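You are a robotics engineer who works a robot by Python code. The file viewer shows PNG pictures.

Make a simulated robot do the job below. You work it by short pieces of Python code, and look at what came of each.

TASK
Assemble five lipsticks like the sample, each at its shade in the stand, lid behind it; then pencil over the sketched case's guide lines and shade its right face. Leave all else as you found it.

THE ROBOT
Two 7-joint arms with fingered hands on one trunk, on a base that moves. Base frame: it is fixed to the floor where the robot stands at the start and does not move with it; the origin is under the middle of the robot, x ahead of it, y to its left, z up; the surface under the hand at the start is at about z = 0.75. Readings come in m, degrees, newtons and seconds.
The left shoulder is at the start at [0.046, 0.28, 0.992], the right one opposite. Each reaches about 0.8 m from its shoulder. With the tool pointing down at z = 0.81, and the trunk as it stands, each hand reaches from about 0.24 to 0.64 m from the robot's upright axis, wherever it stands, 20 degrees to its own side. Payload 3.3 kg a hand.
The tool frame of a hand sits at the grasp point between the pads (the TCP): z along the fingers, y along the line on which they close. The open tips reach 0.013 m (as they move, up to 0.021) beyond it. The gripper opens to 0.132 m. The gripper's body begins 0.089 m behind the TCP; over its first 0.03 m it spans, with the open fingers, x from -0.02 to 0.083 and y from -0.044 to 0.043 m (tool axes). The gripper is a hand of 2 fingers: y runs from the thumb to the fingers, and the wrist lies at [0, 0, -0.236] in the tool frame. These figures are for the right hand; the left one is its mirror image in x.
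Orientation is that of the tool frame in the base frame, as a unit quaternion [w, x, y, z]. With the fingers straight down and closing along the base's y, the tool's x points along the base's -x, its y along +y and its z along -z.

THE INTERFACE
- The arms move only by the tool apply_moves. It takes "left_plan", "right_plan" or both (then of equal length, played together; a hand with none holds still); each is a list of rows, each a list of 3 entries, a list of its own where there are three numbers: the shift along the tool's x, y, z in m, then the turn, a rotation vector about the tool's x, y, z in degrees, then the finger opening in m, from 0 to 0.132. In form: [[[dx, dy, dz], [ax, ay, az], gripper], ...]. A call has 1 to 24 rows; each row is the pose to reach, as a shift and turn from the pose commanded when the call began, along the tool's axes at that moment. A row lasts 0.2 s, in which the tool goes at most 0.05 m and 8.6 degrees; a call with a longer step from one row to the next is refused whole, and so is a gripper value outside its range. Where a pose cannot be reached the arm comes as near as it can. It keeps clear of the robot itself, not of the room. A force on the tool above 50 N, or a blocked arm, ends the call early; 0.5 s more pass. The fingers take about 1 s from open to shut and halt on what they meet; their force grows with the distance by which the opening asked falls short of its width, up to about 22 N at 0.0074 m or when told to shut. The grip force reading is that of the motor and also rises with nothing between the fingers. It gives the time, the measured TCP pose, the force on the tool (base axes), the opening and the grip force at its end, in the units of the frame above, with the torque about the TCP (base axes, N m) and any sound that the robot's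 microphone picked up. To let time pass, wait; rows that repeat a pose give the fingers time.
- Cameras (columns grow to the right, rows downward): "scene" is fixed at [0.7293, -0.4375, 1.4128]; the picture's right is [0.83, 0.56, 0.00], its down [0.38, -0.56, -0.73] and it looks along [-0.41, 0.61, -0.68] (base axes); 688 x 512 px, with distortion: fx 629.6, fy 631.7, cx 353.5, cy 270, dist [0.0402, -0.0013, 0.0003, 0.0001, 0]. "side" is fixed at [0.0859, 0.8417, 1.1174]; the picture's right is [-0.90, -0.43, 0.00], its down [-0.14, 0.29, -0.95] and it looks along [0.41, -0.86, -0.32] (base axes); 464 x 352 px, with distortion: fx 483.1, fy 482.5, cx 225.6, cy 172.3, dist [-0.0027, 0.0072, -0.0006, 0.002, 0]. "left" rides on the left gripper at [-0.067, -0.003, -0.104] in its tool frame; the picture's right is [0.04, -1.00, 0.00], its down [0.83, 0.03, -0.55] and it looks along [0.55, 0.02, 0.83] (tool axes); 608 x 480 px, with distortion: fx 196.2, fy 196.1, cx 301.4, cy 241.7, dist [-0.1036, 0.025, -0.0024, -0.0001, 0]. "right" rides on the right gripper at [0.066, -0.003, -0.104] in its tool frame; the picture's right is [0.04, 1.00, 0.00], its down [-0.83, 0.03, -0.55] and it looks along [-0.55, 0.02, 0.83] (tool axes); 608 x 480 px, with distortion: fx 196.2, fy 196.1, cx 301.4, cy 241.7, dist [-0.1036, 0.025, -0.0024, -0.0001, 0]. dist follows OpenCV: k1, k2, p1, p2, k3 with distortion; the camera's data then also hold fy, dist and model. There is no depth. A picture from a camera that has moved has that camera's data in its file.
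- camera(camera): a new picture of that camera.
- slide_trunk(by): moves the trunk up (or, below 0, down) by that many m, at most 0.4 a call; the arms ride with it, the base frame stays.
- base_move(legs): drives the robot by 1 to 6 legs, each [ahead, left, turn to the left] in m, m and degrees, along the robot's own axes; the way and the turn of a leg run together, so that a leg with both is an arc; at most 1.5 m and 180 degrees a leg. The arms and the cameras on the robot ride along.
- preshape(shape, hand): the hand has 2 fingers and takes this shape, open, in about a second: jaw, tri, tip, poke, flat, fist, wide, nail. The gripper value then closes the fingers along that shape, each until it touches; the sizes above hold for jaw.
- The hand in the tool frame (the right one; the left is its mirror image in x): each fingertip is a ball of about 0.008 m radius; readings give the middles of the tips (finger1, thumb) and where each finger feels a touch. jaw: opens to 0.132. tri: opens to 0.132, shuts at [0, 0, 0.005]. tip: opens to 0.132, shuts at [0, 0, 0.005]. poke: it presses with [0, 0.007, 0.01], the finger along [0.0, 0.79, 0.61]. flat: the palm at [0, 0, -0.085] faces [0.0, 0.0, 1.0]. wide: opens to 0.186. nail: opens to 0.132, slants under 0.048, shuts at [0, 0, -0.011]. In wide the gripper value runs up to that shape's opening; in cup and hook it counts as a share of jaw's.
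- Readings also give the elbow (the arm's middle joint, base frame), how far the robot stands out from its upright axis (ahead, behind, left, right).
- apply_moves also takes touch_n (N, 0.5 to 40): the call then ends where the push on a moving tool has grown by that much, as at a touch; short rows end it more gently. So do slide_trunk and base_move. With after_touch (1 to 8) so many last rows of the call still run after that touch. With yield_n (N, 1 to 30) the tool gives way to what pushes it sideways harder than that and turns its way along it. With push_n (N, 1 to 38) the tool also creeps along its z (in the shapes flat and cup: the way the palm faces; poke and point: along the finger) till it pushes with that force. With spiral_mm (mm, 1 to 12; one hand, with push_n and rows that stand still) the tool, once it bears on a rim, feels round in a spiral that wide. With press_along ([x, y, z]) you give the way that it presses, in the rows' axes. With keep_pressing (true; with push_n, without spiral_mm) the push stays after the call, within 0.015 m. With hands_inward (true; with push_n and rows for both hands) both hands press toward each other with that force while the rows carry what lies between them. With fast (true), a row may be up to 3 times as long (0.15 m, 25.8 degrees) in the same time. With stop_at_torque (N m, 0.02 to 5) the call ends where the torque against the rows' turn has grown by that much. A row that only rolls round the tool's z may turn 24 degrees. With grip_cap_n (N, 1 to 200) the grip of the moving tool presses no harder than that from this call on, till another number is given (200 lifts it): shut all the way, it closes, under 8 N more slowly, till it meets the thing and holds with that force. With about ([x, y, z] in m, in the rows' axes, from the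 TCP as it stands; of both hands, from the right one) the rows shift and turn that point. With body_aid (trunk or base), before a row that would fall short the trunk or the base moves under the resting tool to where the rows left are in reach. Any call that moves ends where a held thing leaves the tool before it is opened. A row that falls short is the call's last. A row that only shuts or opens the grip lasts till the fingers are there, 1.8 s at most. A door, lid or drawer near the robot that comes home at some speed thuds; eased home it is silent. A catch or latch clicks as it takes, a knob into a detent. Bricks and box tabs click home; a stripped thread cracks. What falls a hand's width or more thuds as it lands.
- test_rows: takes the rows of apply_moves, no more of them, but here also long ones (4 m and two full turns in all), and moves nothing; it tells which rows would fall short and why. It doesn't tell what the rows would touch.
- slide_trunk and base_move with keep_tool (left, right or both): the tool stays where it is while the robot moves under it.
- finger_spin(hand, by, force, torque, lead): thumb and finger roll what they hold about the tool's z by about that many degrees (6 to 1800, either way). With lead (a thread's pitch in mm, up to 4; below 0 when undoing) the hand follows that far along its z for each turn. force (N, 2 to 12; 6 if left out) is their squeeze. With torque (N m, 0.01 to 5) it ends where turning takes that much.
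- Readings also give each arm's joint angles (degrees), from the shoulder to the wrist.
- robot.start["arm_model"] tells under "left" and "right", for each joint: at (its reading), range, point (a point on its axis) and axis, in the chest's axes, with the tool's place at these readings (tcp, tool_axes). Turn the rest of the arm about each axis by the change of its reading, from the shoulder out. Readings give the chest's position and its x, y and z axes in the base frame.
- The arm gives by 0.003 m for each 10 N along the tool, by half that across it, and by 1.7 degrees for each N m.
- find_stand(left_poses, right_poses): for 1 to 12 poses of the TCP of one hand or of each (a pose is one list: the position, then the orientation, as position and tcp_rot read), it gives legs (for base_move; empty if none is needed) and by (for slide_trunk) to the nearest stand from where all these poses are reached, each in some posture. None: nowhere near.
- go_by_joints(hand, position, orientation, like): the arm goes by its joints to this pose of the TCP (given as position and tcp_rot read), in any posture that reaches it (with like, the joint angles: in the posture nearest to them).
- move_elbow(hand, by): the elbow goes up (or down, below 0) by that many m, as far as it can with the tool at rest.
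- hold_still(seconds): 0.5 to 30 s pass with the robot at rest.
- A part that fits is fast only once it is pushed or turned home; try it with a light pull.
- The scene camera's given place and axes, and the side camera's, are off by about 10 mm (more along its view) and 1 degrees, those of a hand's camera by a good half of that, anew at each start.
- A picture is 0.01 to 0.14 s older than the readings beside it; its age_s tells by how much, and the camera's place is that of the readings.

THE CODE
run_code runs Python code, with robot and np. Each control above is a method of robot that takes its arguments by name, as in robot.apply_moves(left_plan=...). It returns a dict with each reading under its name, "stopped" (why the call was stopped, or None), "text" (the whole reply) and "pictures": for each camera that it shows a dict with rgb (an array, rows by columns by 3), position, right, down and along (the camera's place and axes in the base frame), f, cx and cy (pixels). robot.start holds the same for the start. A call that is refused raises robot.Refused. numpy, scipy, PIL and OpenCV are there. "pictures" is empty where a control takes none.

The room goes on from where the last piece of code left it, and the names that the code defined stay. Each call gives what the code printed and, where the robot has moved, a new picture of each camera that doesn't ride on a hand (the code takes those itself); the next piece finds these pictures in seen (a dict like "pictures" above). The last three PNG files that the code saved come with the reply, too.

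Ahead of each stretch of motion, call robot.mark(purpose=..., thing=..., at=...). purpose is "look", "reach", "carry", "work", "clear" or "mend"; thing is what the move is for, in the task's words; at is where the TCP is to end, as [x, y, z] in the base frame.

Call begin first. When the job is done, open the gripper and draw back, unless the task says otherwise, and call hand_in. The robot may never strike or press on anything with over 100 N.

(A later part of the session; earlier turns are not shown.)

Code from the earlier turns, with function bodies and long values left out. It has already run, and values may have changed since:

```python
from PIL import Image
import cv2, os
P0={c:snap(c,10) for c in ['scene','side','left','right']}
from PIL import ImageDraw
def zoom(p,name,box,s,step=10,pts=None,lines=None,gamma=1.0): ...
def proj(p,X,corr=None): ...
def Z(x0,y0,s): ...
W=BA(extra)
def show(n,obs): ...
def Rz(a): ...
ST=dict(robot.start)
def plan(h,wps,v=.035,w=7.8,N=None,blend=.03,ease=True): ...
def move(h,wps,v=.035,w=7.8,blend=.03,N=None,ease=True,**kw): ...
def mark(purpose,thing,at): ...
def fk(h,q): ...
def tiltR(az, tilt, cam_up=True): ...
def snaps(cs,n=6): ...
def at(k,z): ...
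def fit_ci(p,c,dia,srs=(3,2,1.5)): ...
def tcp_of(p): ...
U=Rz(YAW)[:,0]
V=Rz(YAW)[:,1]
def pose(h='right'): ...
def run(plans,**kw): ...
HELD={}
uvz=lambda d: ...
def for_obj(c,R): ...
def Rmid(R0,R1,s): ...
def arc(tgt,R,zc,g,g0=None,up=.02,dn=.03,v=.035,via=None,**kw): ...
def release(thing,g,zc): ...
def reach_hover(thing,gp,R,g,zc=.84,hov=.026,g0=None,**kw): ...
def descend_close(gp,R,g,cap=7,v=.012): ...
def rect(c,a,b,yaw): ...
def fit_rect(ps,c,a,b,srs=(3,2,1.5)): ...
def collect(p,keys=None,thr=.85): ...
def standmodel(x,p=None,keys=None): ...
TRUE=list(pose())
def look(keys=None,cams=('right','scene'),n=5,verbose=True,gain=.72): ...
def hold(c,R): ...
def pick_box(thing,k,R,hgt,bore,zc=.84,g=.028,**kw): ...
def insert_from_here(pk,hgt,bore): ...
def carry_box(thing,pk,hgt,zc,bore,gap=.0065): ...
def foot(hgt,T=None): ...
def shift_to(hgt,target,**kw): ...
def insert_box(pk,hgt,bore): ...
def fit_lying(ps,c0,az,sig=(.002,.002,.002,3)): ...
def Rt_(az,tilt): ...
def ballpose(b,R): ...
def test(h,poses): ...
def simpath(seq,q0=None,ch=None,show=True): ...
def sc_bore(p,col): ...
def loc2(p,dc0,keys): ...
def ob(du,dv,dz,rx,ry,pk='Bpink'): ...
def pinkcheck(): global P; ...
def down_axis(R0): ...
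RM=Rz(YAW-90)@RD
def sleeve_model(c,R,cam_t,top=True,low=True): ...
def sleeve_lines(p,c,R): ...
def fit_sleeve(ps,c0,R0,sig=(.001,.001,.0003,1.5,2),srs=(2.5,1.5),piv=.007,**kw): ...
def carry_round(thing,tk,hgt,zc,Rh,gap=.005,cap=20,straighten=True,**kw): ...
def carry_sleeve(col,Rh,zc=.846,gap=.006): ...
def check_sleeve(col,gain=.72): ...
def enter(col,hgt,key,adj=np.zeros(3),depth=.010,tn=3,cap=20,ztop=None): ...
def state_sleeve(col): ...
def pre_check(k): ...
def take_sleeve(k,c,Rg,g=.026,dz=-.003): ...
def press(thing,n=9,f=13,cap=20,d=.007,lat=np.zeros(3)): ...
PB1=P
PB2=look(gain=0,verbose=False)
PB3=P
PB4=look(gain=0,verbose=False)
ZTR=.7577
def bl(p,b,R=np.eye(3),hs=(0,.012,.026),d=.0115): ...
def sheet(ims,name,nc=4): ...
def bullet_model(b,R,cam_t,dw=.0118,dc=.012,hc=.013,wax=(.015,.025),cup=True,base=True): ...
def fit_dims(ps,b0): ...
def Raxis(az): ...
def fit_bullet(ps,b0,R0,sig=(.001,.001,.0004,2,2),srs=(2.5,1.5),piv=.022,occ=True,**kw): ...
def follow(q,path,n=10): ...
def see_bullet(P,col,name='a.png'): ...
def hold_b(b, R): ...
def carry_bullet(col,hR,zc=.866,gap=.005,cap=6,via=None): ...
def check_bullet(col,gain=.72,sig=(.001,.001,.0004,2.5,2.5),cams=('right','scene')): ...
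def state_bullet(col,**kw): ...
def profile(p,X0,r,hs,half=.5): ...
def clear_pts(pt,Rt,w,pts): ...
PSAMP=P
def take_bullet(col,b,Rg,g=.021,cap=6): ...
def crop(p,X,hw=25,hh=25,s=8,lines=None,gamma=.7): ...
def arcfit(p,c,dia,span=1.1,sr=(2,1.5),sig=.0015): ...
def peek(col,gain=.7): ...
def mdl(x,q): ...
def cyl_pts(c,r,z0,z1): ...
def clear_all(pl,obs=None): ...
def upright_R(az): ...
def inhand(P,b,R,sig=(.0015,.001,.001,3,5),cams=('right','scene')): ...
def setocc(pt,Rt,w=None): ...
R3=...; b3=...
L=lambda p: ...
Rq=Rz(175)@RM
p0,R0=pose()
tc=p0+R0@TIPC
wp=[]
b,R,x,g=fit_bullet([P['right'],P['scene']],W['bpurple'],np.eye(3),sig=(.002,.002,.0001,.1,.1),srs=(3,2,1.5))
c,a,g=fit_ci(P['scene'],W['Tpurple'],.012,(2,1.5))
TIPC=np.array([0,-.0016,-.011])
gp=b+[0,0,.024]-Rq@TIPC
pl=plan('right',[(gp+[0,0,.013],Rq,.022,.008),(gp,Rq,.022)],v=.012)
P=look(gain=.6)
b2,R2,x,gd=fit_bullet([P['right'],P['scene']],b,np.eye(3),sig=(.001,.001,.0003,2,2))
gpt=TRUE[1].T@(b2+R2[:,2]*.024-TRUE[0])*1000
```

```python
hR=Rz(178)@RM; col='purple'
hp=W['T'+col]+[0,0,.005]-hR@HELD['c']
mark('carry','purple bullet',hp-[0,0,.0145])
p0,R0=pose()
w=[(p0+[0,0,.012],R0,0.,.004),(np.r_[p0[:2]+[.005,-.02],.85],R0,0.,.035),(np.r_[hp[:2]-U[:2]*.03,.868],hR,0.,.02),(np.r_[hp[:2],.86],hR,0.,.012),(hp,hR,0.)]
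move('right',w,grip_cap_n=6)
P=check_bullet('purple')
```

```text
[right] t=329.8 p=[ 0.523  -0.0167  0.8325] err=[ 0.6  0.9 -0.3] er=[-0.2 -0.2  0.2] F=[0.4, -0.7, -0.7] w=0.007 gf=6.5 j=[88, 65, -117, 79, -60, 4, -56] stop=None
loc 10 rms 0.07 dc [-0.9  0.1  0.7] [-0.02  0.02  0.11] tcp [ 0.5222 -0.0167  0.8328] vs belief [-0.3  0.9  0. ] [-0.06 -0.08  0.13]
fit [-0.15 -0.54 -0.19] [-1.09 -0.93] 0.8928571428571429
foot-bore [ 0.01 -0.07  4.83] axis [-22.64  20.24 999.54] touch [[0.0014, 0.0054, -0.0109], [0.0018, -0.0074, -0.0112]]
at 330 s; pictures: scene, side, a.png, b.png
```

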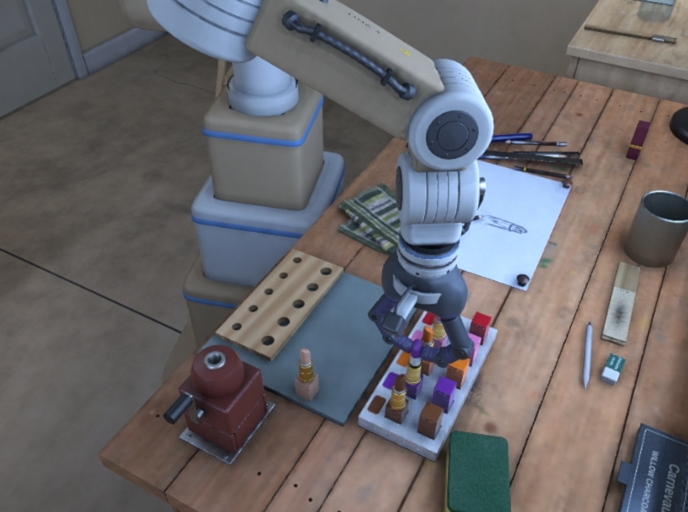

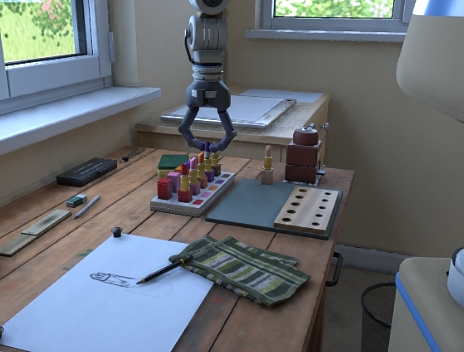

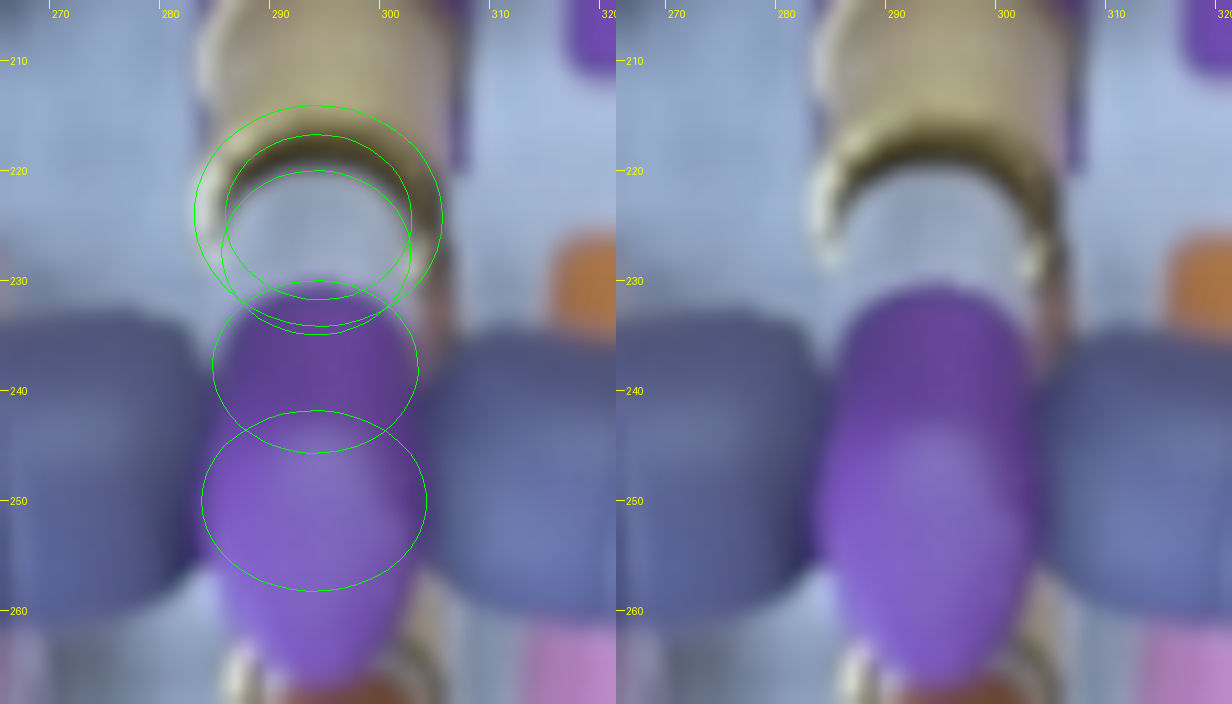

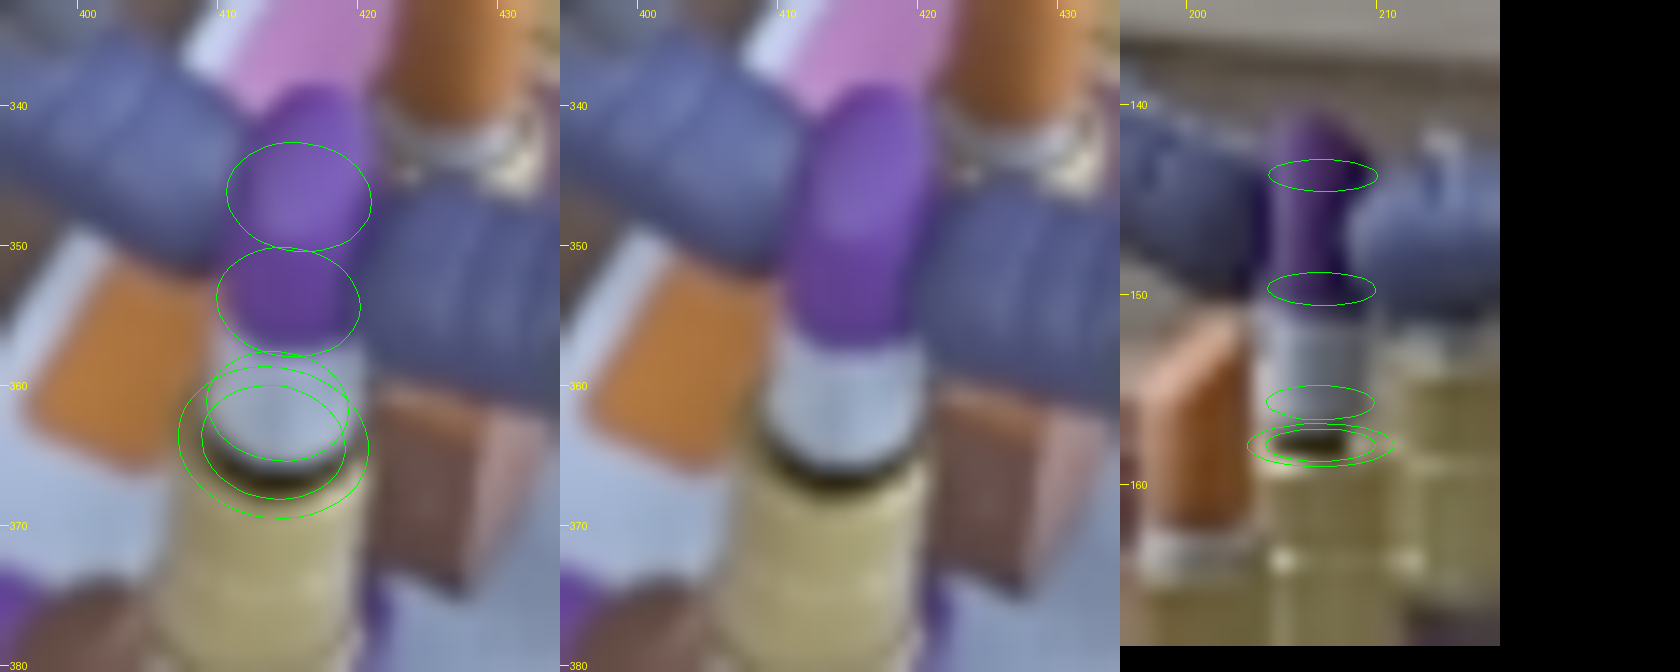

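```python
p0,R0=pose(); tp=p0-V*.0003-U*.0001
run({'right':[(tp-[0,0,d],R0,0.) for d in (.001,.002,.004,.006,.008,.010,.012,.014,.016)]},touch_n=3,grip_cap_n=6)
P=state_bullet('purple')
```

```text
[right] t=332.5 p=[ 0.5246 -0.0163  0.8183] err=[2.4 0.9 1.5] er=[-0.1 -0.1  0.1] F=[0.0, -1.1, 2.2] w=0.0075 gf=6.0 j=[85, 64, -117, 77, -58, 4, -56] stop=stopped in row 9 (right hand): the force on the tool changed by as much as was asked; the commanded pose now lies on the row's line, as far along as the tool got
loc 11 rms 0.07 dc [ 0.5 -1.   0.8] [0.13 0.12 0.08] tcp [ 0.5228 -0.0167  0.8186] vs belief [-1.8 -0.4  0.3] [-0.01  0.06 -0.05]
held foot [ 0.67 -0.2  -9.34] fit foot [ 0.38 -0.24 -9.01] grip pt [-0.15  0.29 12.98] axis [-24.    23.81 999.43] 0.9473684210526315 [[0.0018, 0.0049, -0.0109], [0.0008, -0.0067, -0.0108]]
at 332 s; pictures: scene, side, a.png
```

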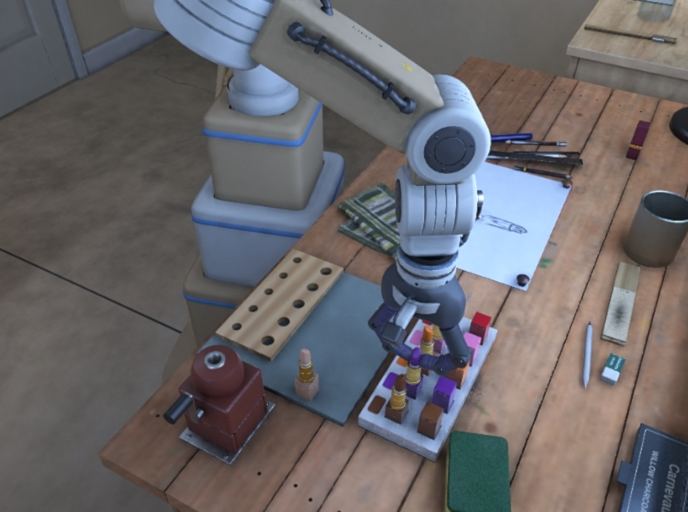

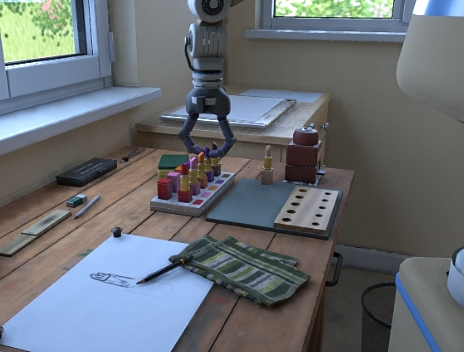

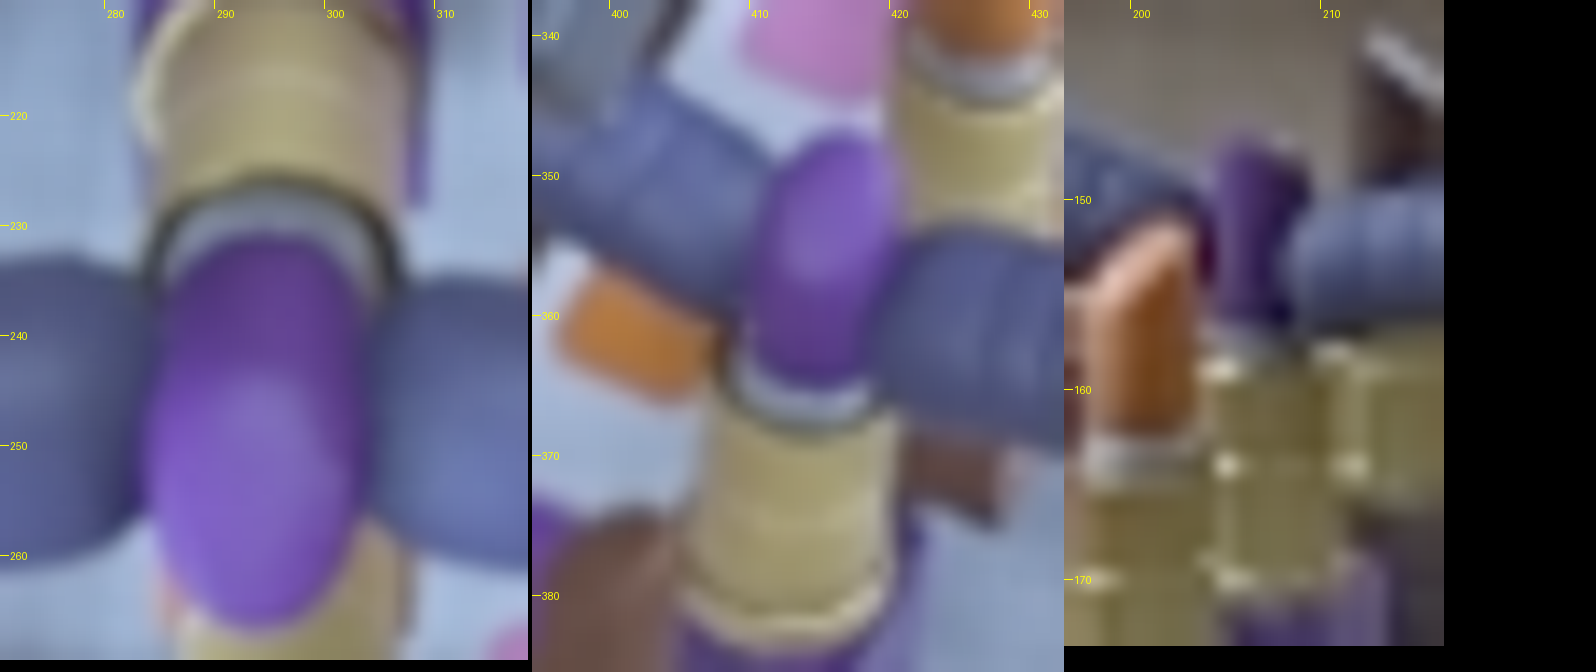

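```python
r=press('press the purple bullet home',n=4,f=5,cap=7,d=.001)
PS=snaps(('scene','side','left'),24)
def ortho(p,x0,x1,y0,y1,z,res):
    xs=np.arange(x1,x0,-res); ys=np.arange(y1,y0,-res)   # rows: x decreasing (robot at bottom); cols: y decreasing (robot's right to the right)
    X=np.stack(np.meshgrid(xs,ys,indexing='ij')+[np.full((len(xs),len(ys)),z)] if isinstance(np.meshgrid(xs,ys),list) else list(np.meshgrid(xs,ys,indexing='ij'))+[np.full((len(xs),len(ys)),z)],-1)
    uv=proj(p,X.reshape(-1,3)).reshape(len(xs),len(ys),2).astype(np.float32)
    img=p.get('f32',p['rgb']).astype(np.float32)
    return cv2.remap(img,uv[...,0],uv[...,1],cv2.INTER_CUBIC)
def show_ortho(o,name,x0,x1,y0,y1,res,lo=None,hi=None,grid=.01,polys=None):
    if lo is not None: o=(o-lo)/(hi-lo)*255
    im=Image.fromarray(np.clip(o,0,255).astype(np.uint8)).convert('RGB'); d=ImageDraw.Draw(im)
    for x in np.arange(np.ceil(x0/grid)*grid,x1,grid): r_=(x1-x)/res; d.line([(0,r_),(8,r_)],fill=(255,0,0)); d.text((10,r_-5),f'{x*1000:.0f}',fill=(255,0,0))
    for y in np.arange(np.ceil(y0/grid)*grid,y1,grid): c_=(y1-y)/res; d.line([(c_,0),(c_,8)],fill=(255,0,0)); d.text((c_-8,10),f'{y*1000:.0f}',fill=(255,0,0))
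    for Q in polys or []: d.line([((y1-q[1])/res,(x1-q[0])/res) for q in Q],fill=(0,200,0))
    if name: im.save(name)
    return im
import cv2
bx=(.25,.66,.17,.66)
show_ortho(ortho(PS['scene'],*bx,.7495,.0005),'a.png',*bx,.0005,grid=.05)
show_ortho(ortho(PS['left'],*bx,.7495,.0005),'b.png',*bx,.0005,grid=.05)
show_ortho(ortho(P0['left'],*bx,.7495,.0005),'c.png',*bx,.0005,grid=.05)
```

```text
[right] t=333.6 p=[ 0.5233 -0.0163  0.8178] err=[-0.   0.3 -0.7] er=[ 0. -0.  0.] F=[-1.0, 0.3, 3.5] w=0.0087 gf=6.8 j=[85, 64, -117, 77, -58, 4, -56] stop=None
mean [-0.73, 0.03, 2.74]
at 334 s; pictures: scene, side, a.png, b.png, c.png
```

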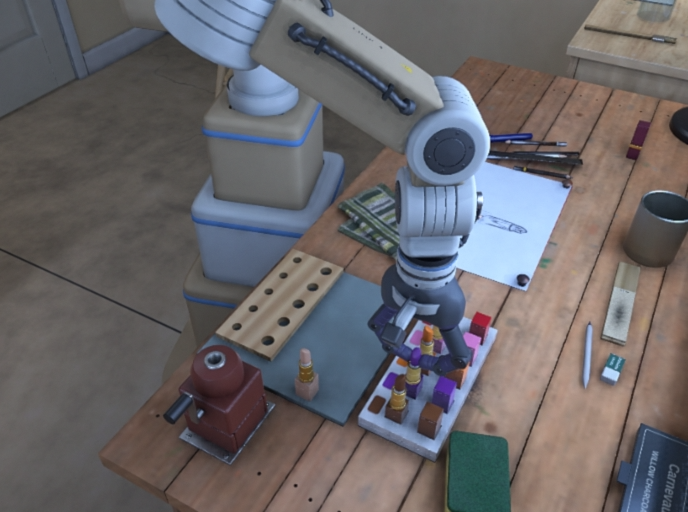

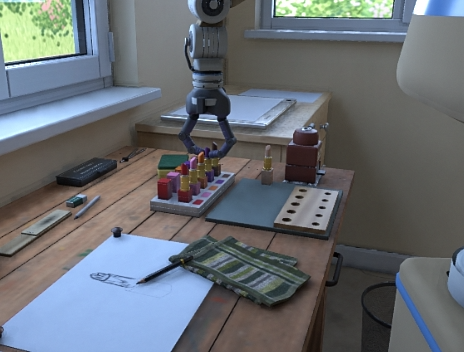

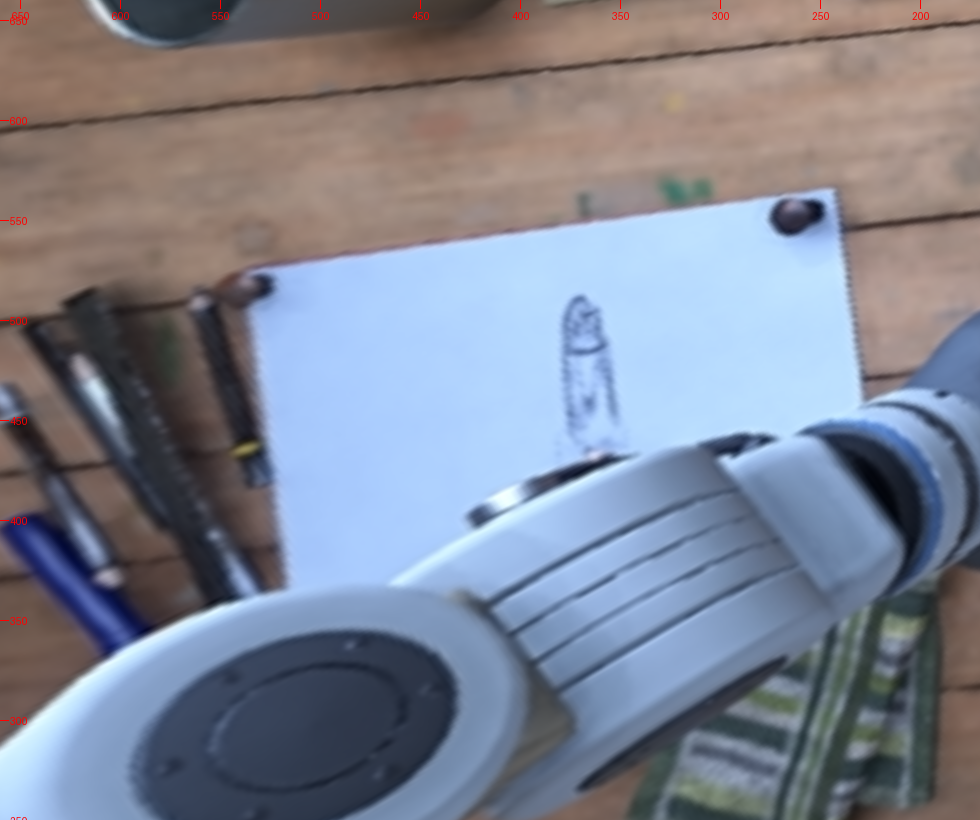

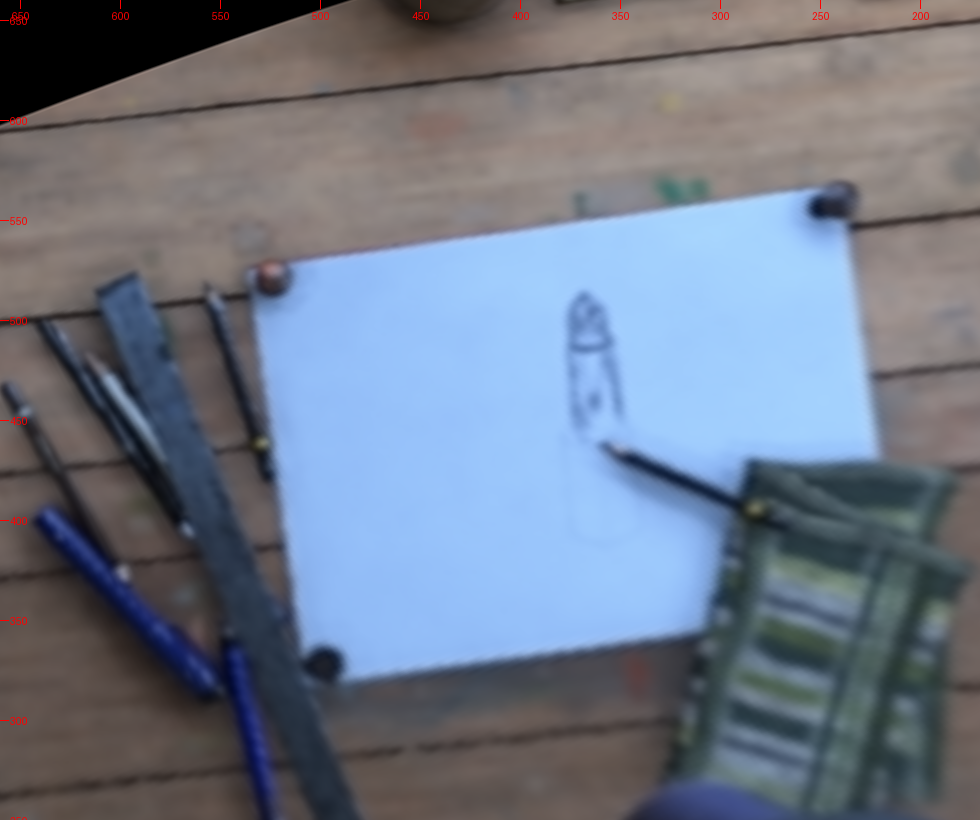

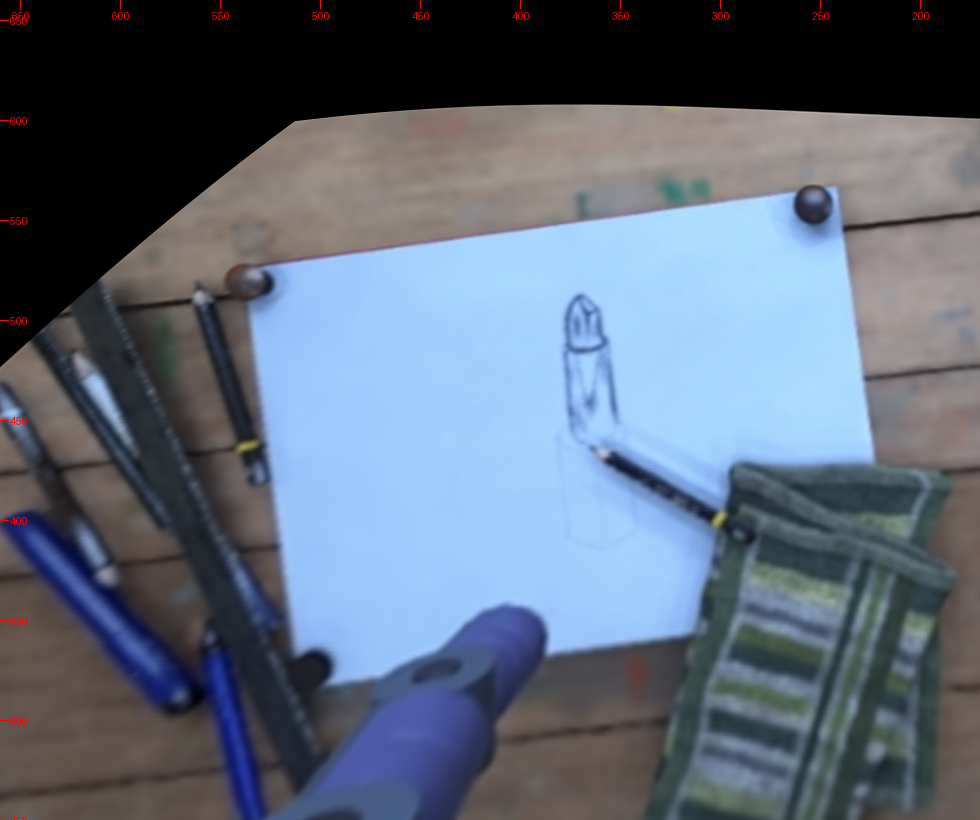

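```python
bx=(.375,.46,.325,.395); res=.000125
def enh(o,sig=45):
    g=o.mean(-1); bg=cv2.GaussianBlur(cv2.dilate(g,np.ones((35,35))),(0,0),25); return g/bg
acc=[q['scene'] for q in (PB1,PB2,PB3,PB4,PSAMP)]
sc=dict(acc[0]); sc['f32']=np.mean([q['f32'] for q in acc],0)
ims=[]
for p in (sc,P0['left'],PS['side']):
    e=enh(ortho(p,*bx,.7495,res)); ims.append(show_ortho(e,None,*bx,res,lo=.86,hi=1.0))
sheet(ims,'a.png')
```

```text
at 334 s; pictures: a.png
```

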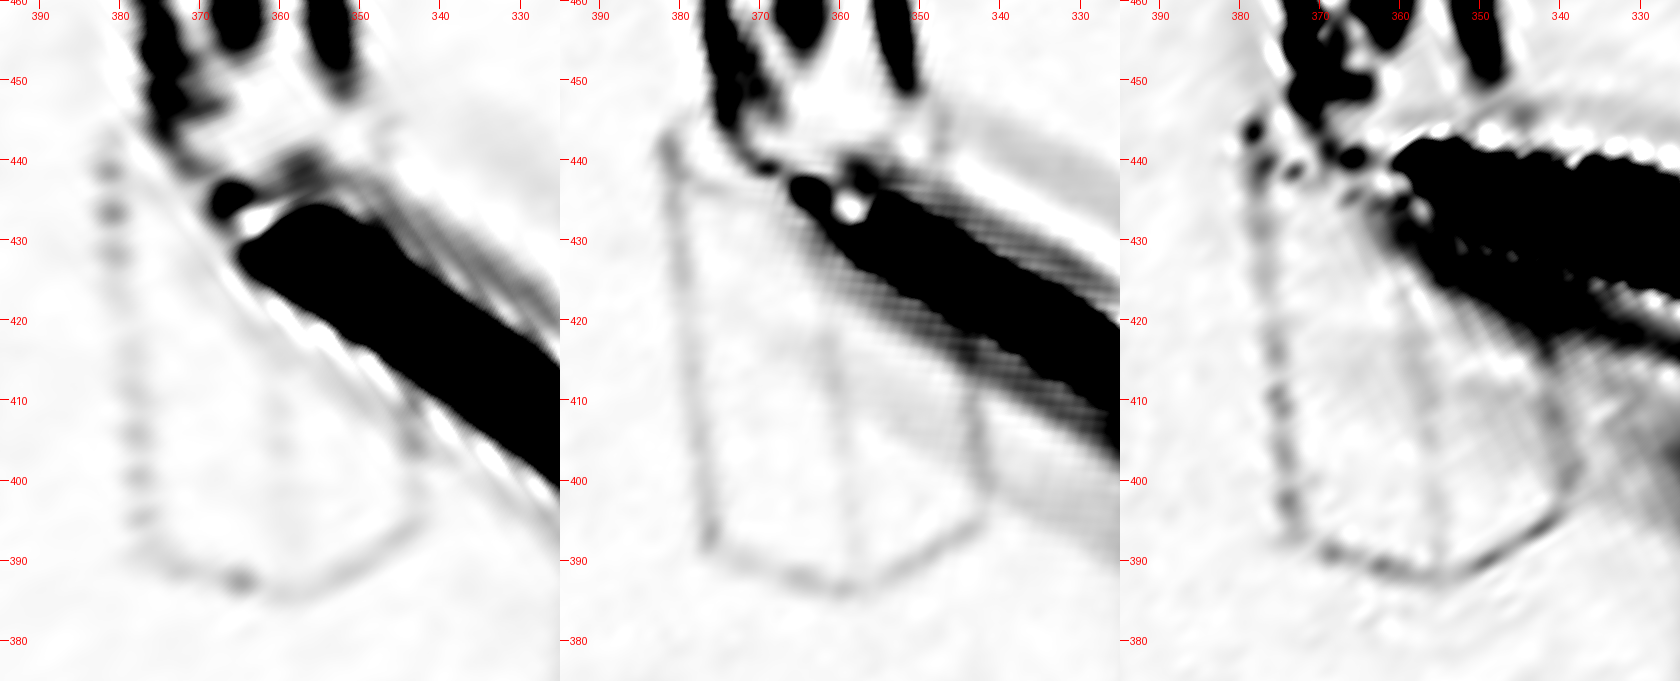

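```python
PSd=snaps(('side',),30)['side']
zoom(PSd,'a.png',(125,240,215,300),14,gamma=1.0)
zoom(sc,'b.png',(425,200,495,245),18,gamma=1.0)
u,v=proj(P0['left'],np.array([.417,.325,.757]))[0].round().astype(int); print(u,v)
zoom(P0['left'],'c.png',(u-55,v-40,u+55,v+40),11)
```

```text
230 181
at 334 s; pictures: a.png, b.png, c.png
```

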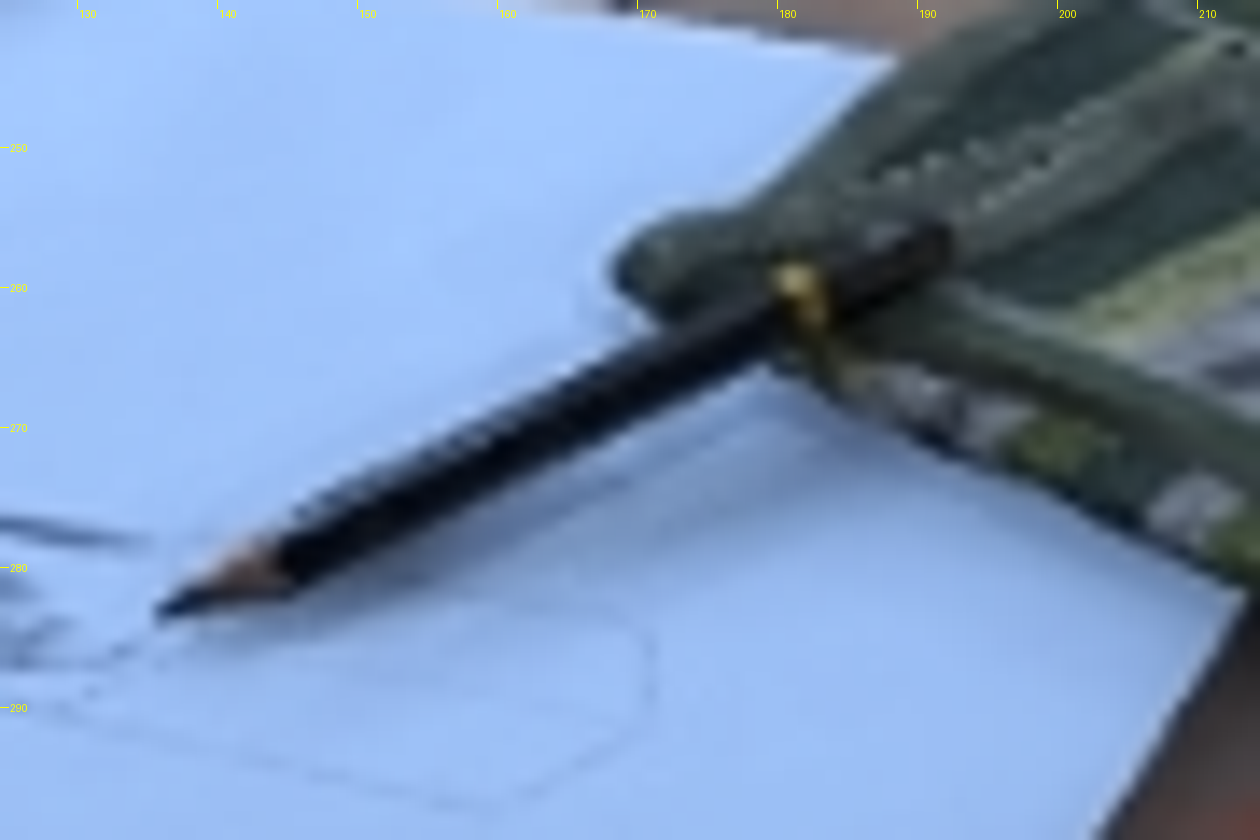

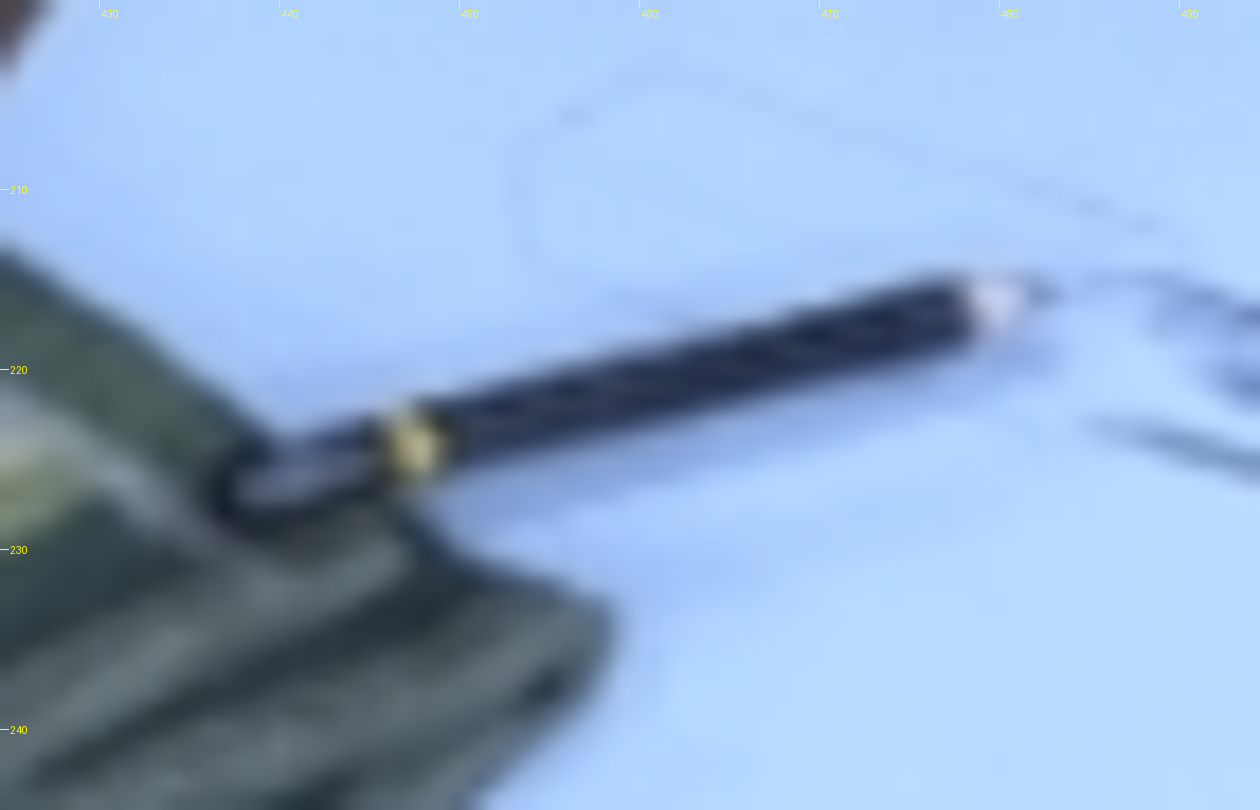

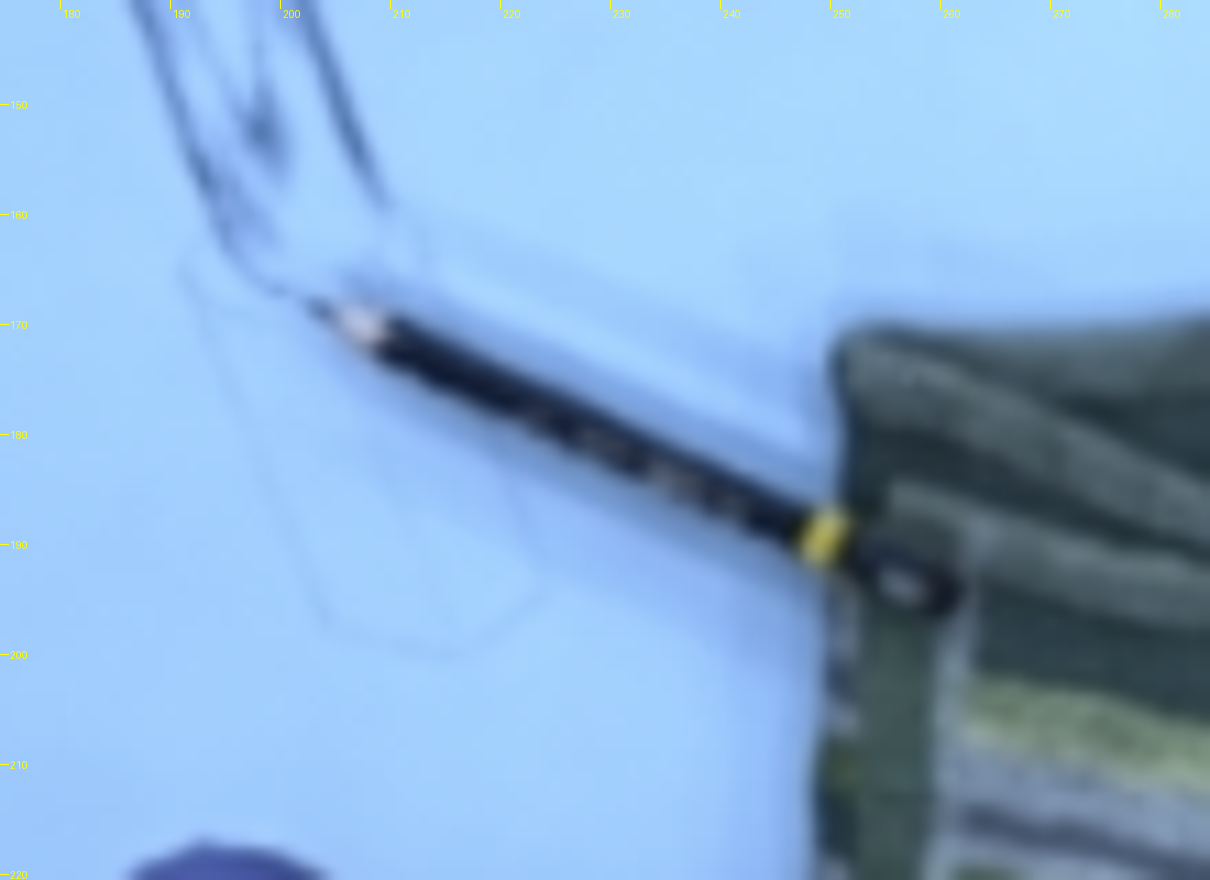

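```python
za=Z(125,240,14); zb=Z(425,200,18); zc_=Z(175,141,11); pl_=P0['left']
T_=show('tip',[(PSd,za(153,614)),(sc,zb(1068,291)),(pl_,zc_(300,300))])
C_=show('cone base',[(PSd,za(283,562)),(sc,zb(965,309)),(pl_,zc_(385,334))])
B_=show('band',[(PSd,za(803,296)),(sc,zb(415,447)),(pl_,zc_(823,536))])
E_=show('end',[(PSd,za(950,238)),(sc,zb(210,492)),(pl_,zc_(960,596))])
k1=show('BL',[(PSd,za(497,805)),(sc,zb(680,72)),(pl_,zc_(327,627))])
k2=show('BM',[(PSd,za(650,712)),(sc,zb(518,145)),(pl_,zc_(457,657))])
k3=show('BR',[(PSd,za(648,628)),(sc,zb(527,255)),(pl_,zc_(546,595))])
d=(B_-C_)/np.linalg.norm(B_-C_); print(np.linalg.norm(C_-T_),np.linalg.norm(B_-T_),np.linalg.norm(E_-T_),np.degrees(np.arcsin(d[2])),np.degrees(np.arctan2(-d[1],-d[0])))
```

```text
tip [0.4383 0.364  0.7532] [array([-0.4,  0.1]), array([-0.2, -0.2]), array([ 0.3, -0. ])]
cone base [0.4324 0.3528 0.7548] [array([-1.5, -0.1]), array([-0.5,  0.1]), array([0.5, 0.7])]
band [0.4048 0.2964 0.763 ] [array([-0.9,  0.1]), array([-0.5, -0.1]), array([0.3, 0.3])]
end [0.3952 0.2793 0.7639] [array([-0.,  0.]), array([0.5, 0.3]), array([0.2, 0.7])]
BL [0.3922 0.3749 0.7513] [array([-0.8,  0.1]), array([-0.4, -0.2]), array([ 0.3, -0. ])]
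BM [0.3863 0.3559 0.7519] [array([-0.4,  0.2]), array([ 0.3, -0.3]), array([0.7, 0.3])]
BR [0.3948 0.3416 0.7512] [array([-0.,  0.]), array([0.2, 0. ]), array([0.1, 0.2])]
0.012816061078024504 0.07610996189535442 0.0956491730679857 7.4561388562750475 63.86421844709217
at 334 s; pictures: none, as the robot has not moved
```

```python
azN=63.5; ZP=.7510
dN=Rz(azN)@np.array([np.cos(np.radians(7)),0,-np.sin(np.radians(7))])   # toward the tip
TN=np.array([.4383,.364,ZP+.0019]); LN=.044
pin=TN-dN*LN; print(pin)
p0,R0=pose(); q0=np.array(ST['right_joint angles'])
for th in(55,58):
    R1=tiltR(azN,th,True); g1=pin-R1@TIPC
    Rv=tiltR(azN-60,15,True)
    path=[(np.r_[p0[:2],.875],R0),(np.r_[.45,.15,.87],Rz(65)@R0),(np.r_[.42,.27,.83],tiltR(azN-25,th*.55,True)),(g1+[0,0,.03],R1),(g1,R1)]
    q1,w1,el=follow(q0,[(p0,R0)]+path); print(th,test('right',path),q1.round(),round(w1,4),el.round(2))
    for caz in(63,30,0,-30,-60,-90):
        lean=90-th-7
        R2=tiltR(caz,-lean,True); tipl=R1.T@(TN-g1)
        g2=np.array([.42,.36,ZP])-R2@tipl
        q2,w2,el=follow(q1,[(g1,R1),(g1+[0,0,.06],Rmid(R1,R2,.3)),(g2+[0,0,.01],R2),(g2,R2)])
        J=fk('right',q2)
        print('    cam az',caz,q2.round(),round(w2,4),el.round(2),(R2@R1.T@dN).round(2))
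```

```text
[0.4188 0.3249 0.7583]
55 right hand would fall short: row 4, 5 (row 4: joint 3, 7 at its end (1 is at the shoulder); short by 0.045 m and 23.0 degrees; another posture of the arm reaches the last pose; with body_aid the robot looks for a place from which the rows are in reach) [  69.   28. -147.   89.   27.  -25. -172.] 0.049 [0.39 0.06 1.14]
    cam az 63 [  73.  -23. -147.   22.  -74.   40. -169.] 0.0422 [0.3  0.3  1.16] [-0. -0. -1.]
    cam az 30 [  79.  -12. -147.   36.  -55.   56. -125.] 0.0405 [0.32 0.28 1.15] [-0. -0. -1.]
    cam az 0 [  74.   -9. -147.   23.  -50.   64. -103.] 0.0391 [0.36 0.23 1.17] [ 0. -0. -1.]
    cam az -30 [  77.    9. -125.   49.  -46.   40.  -76.] 0.0381 [0.39 0.17 1.17] [-0. -0. -1.]
    cam az -60 [  74.   26. -111.   74.  -40.   14.  -47.] 0.0375 [0.4  0.09 1.17] [ 0.  0. -1.]
    cam az -90 [ 65.  35. -99.  90. -37. -12. -22.] 0.0374 [0.39 0.04 1.14] [ 0. -0. -1.]
58 right hand would fall short: row 4, 5 (row 4: joint 3, 7 at its end (1 is at the shoulder); short by 0.052 m and 28.0 degrees; another posture of the arm reaches the last pose; with body_aid the robot looks for a place from which the rows are in reach) [  50.   27. -147.   59.   54.   -4. -172.] 0.0567 [0.34 0.05 1.06]
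    cam az 63 [  71.  -23. -147.   15.  -78.   44. -172.] 0.0495 [0.32 0.28 1.18] [-0. -0. -1.]
    cam az 30 [  81.  -11. -147.   41.  -49.   52. -119.] 0.0476 [0.32 0.27 1.16] [-0. -0. -1.]
    cam az 0 [  75.   -9. -147.   27.  -48.   60. -100.] 0.0462 [0.35 0.24 1.16] [-0. -0. -1.]
    cam az -30 [  78.   10. -122.   52.  -48.   34.  -75.] 0.045 [0.39 0.17 1.18] [-0.  0. -1.]
    cam az -60 [  73.   25. -109.   74.  -44.   10.  -47.] 0.0442 [0.4  0.09 1.17] [ 0.  0. -1.]
    cam az -90 [ 62.  33. -93.  88. -45. -15. -23.] 0.0438 [0.39 0.05 1.13] [ 0.  0. -1.]
at 334 s; pictures: scene, side
```

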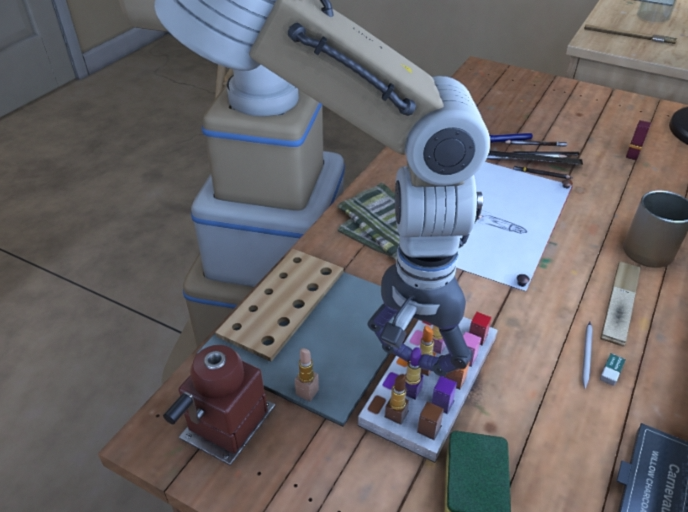

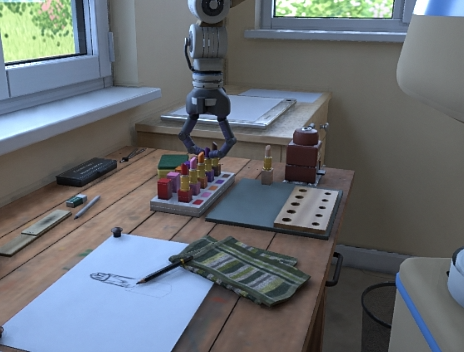

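```python
for th in(52,56):
    R1=tiltR(azN,th,True); g1=pin-R1@TIPC
    path=[(np.r_[p0[:2],.875],R0),(np.r_[.47,.10,.87],Rz(-80)@R0),(np.r_[.43,.22,.85],tiltR(azN+55,th*.35,True)),(np.r_[.42,.29,.81],tiltR(azN+18,th*.8,True)),(g1+[0,0,.03],R1),(g1,R1)]
    print(th,test('right',path))
    q=q0
    for a,b_ in zip([(p0,R0)]+path[:-1],path):
        q,w1,el=follow(q,[a,b_]); print('  ',q.round(),round(w1,4),el.round(2))
    q1=q
    for caz in(100,130,160,190,220):
        lean=90-th-7
        R2=tiltR(caz,-lean,True); tipl=R1.T@(TN-g1)
        g2=np.array([.42,.36,ZP])-R2@tipl
        pth=[(g1,R1),(g1+[0,0,.03],R1),(g1+[0,0,.06],tiltR((azN+caz)/2+10,(th-lean)/2,True)),(g2+[0,0,.01],R2),(g2,R2)]
        q2,w2,el=follow(q1,pth)
        print('    cam az',caz,q2.round(),round(w2,4),el.round(2))
```

```text
52 every row is in reach
   [  94.   67. -115.   82.  -68.    4.  -56.] 0.0001 [ 0.35 -0.1   1.25]
   [  86.   59. -104.  102.  -73.   -6.   51.] 0.0 [ 0.38 -0.07  1.24]
   [ 73.  52. -91.  98. -65.   1. 128.] 0.0 [ 0.39 -0.04  1.19]
   [ 46.  58. -85. 105. -22. -10. 145.] 0.0 [ 0.34 -0.08  1.13]
   [ 30.  49. -84. 100.   8. -20. 141.] 0.0 [ 0.3  -0.06  1.07]
   [ 28.  45. -85.  93.  10. -16. 140.] 0.0 [ 0.3  -0.05  1.06]
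    cam az 100 [  76.  -23. -142.   38.  -77.   20.  169.] 0.0387 [0.29 0.3  1.15]
    cam az 130 [ 63. -23. -95.  18. -83. -42. 120.] 0.0029 [0.28 0.3  1.14]
    cam az 160 [  73.  -10. -119.   68.  -80.  -32.  130.] 0.0 [0.34 0.26 1.16]
    cam az 190 [  76.    2. -123.   90.  -64.  -45.  105.] 0.0 [0.38 0.2  1.17]
    cam az 220 [  79.   18. -130.  101.  -30.  -45.   54.] 0.0001 [0.41 0.13 1.18]
56 every row is in reach
   [  94.   67. -115.   82.  -68.    4.  -56.] 0.0001 [ 0.35 -0.1   1.25]
   [  86.   59. -104.  102.  -73.   -6.   51.] 0.0 [ 0.38 -0.07  1.24]
   [ 72.  53. -91.  97. -64.   3. 127.] 0.0 [ 0.38 -0.04  1.19]
   [ 43.  59. -84. 104. -17.  -7. 143.] 0.0 [ 0.33 -0.09  1.13]
   [ 27.  48. -83.  98.  13. -15. 138.] 0.0 [ 0.29 -0.06  1.07]
   [ 25.  44. -84.  90.  14. -10. 137.] 0.0 [ 0.29 -0.05  1.05]
    cam az 100 [  75.  -23. -140.   34.  -74.   20.  166.] 0.0202 [0.3  0.3  1.17]
    cam az 130 [  70.  -20. -117.   35.  -82.  -16.  136.] 0.0003 [0.3  0.29 1.15]
    cam az 160 [  74.   -7. -118.   70.  -77.  -29.  128.] 0.0 [0.35 0.25 1.16]
    cam az 190 [  78.    4. -122.   90.  -62.  -40.  101.] 0.0 [0.38 0.2  1.18]
    cam az 220 [  81.   17. -128.   99.  -36.  -39.   57.] 0.0001 [0.41 0.13 1.19]
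at 334 s; pictures: scene, side
```

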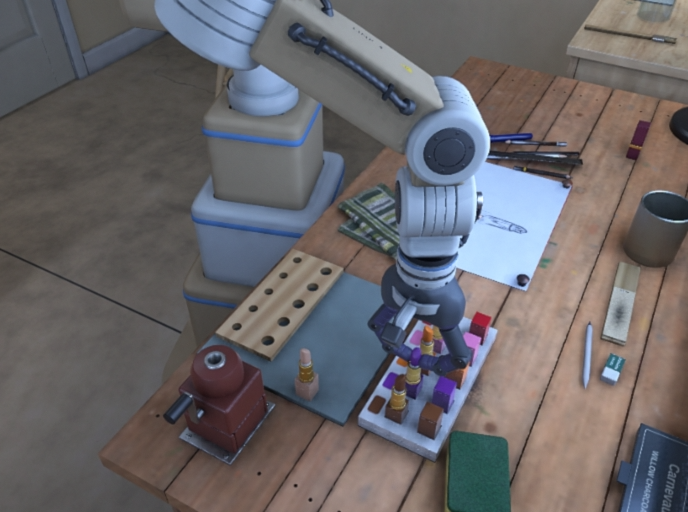

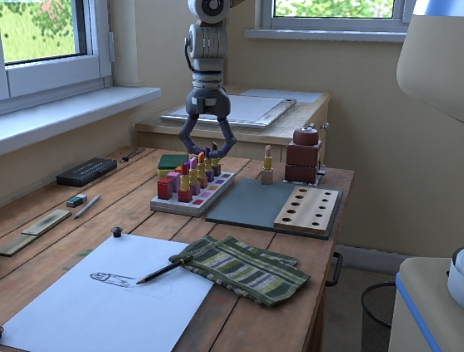

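```python
th=56
R1=tiltR(azN,th,True); g1=pin-R1@TIPC
release('purple bullet',.020,.865)
mark('reach','pencil',g1)
p0,R0=pose()
wp=[(np.r_[p0[:2],.868],R0,.020,.012),(np.r_[.48,.09,.872],Rz(-80)@R0,.024,.05),(np.r_[.435,.22,.85],tiltR(azN+55,th*.35,True),.026,.05),(np.r_[.422,.30,.81],tiltR(azN+14,th*.85,True),.026,.03),(g1+[0,0,.026],R1,.026)]
pl=plan('right',wp,w=8.3); print(len(pl),clear_all(pl))
run({'right':pl})
P=snaps(('right','scene','side'),12); PN1=P
zoom(P['right'],'a.png',(0,0,608,480),2,step=50)
print(tcp_of(P['right']))
```

```text
[right] t=335.4 p=[ 0.5248 -0.0175  0.8185] err=[ 1.5 -1.2  0.7] er=[0. 0. 0.] F=[-0.5, -0.1, 0.5] w=0.0197 gf=0.1 j=[85, 64, -117, 77, -58, 4, -56] stop=None
30 [20, 26, 21, 14, 10, 10, 10, 14, 14, 15, 19, 26, 28, 33, 42, 54, 66, 80, 94, 109, 116, 113, 109, 106, 104, 104, 107, 120, 131, 138]
[right] t=338.8 p=[0.4648 0.1363 0.8638] err=[ 0.9 -0.3 -0.3] er=[-0.1 -0.1 -0.2] F=[0.1, 0.6, -0.5] w=0.0245 gf=0.0 j=[83, 55, -101, 95, -72, 1, 76] stop=None
[right] t=342.2 p=[0.4269 0.3312 0.7761] err=[ 2.6 -1.2 -2. ] er=[ 0.2  0.4 -0. ] F=[0.0, -0.2, -0.1] w=0.0257 gf=0.1 j=[27, 48, -84, 97, 13, -14, 138] stop=None
(array([0.4261, 0.3313, 0.7766]), array([[ 0.2554,  0.8952,  0.3653],
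       [ 0.4997, -0.4457,  0.7427],
       [ 0.8277, -0.0071, -0.5611]]))
at 342 s; pictures: scene, side, a.png
```

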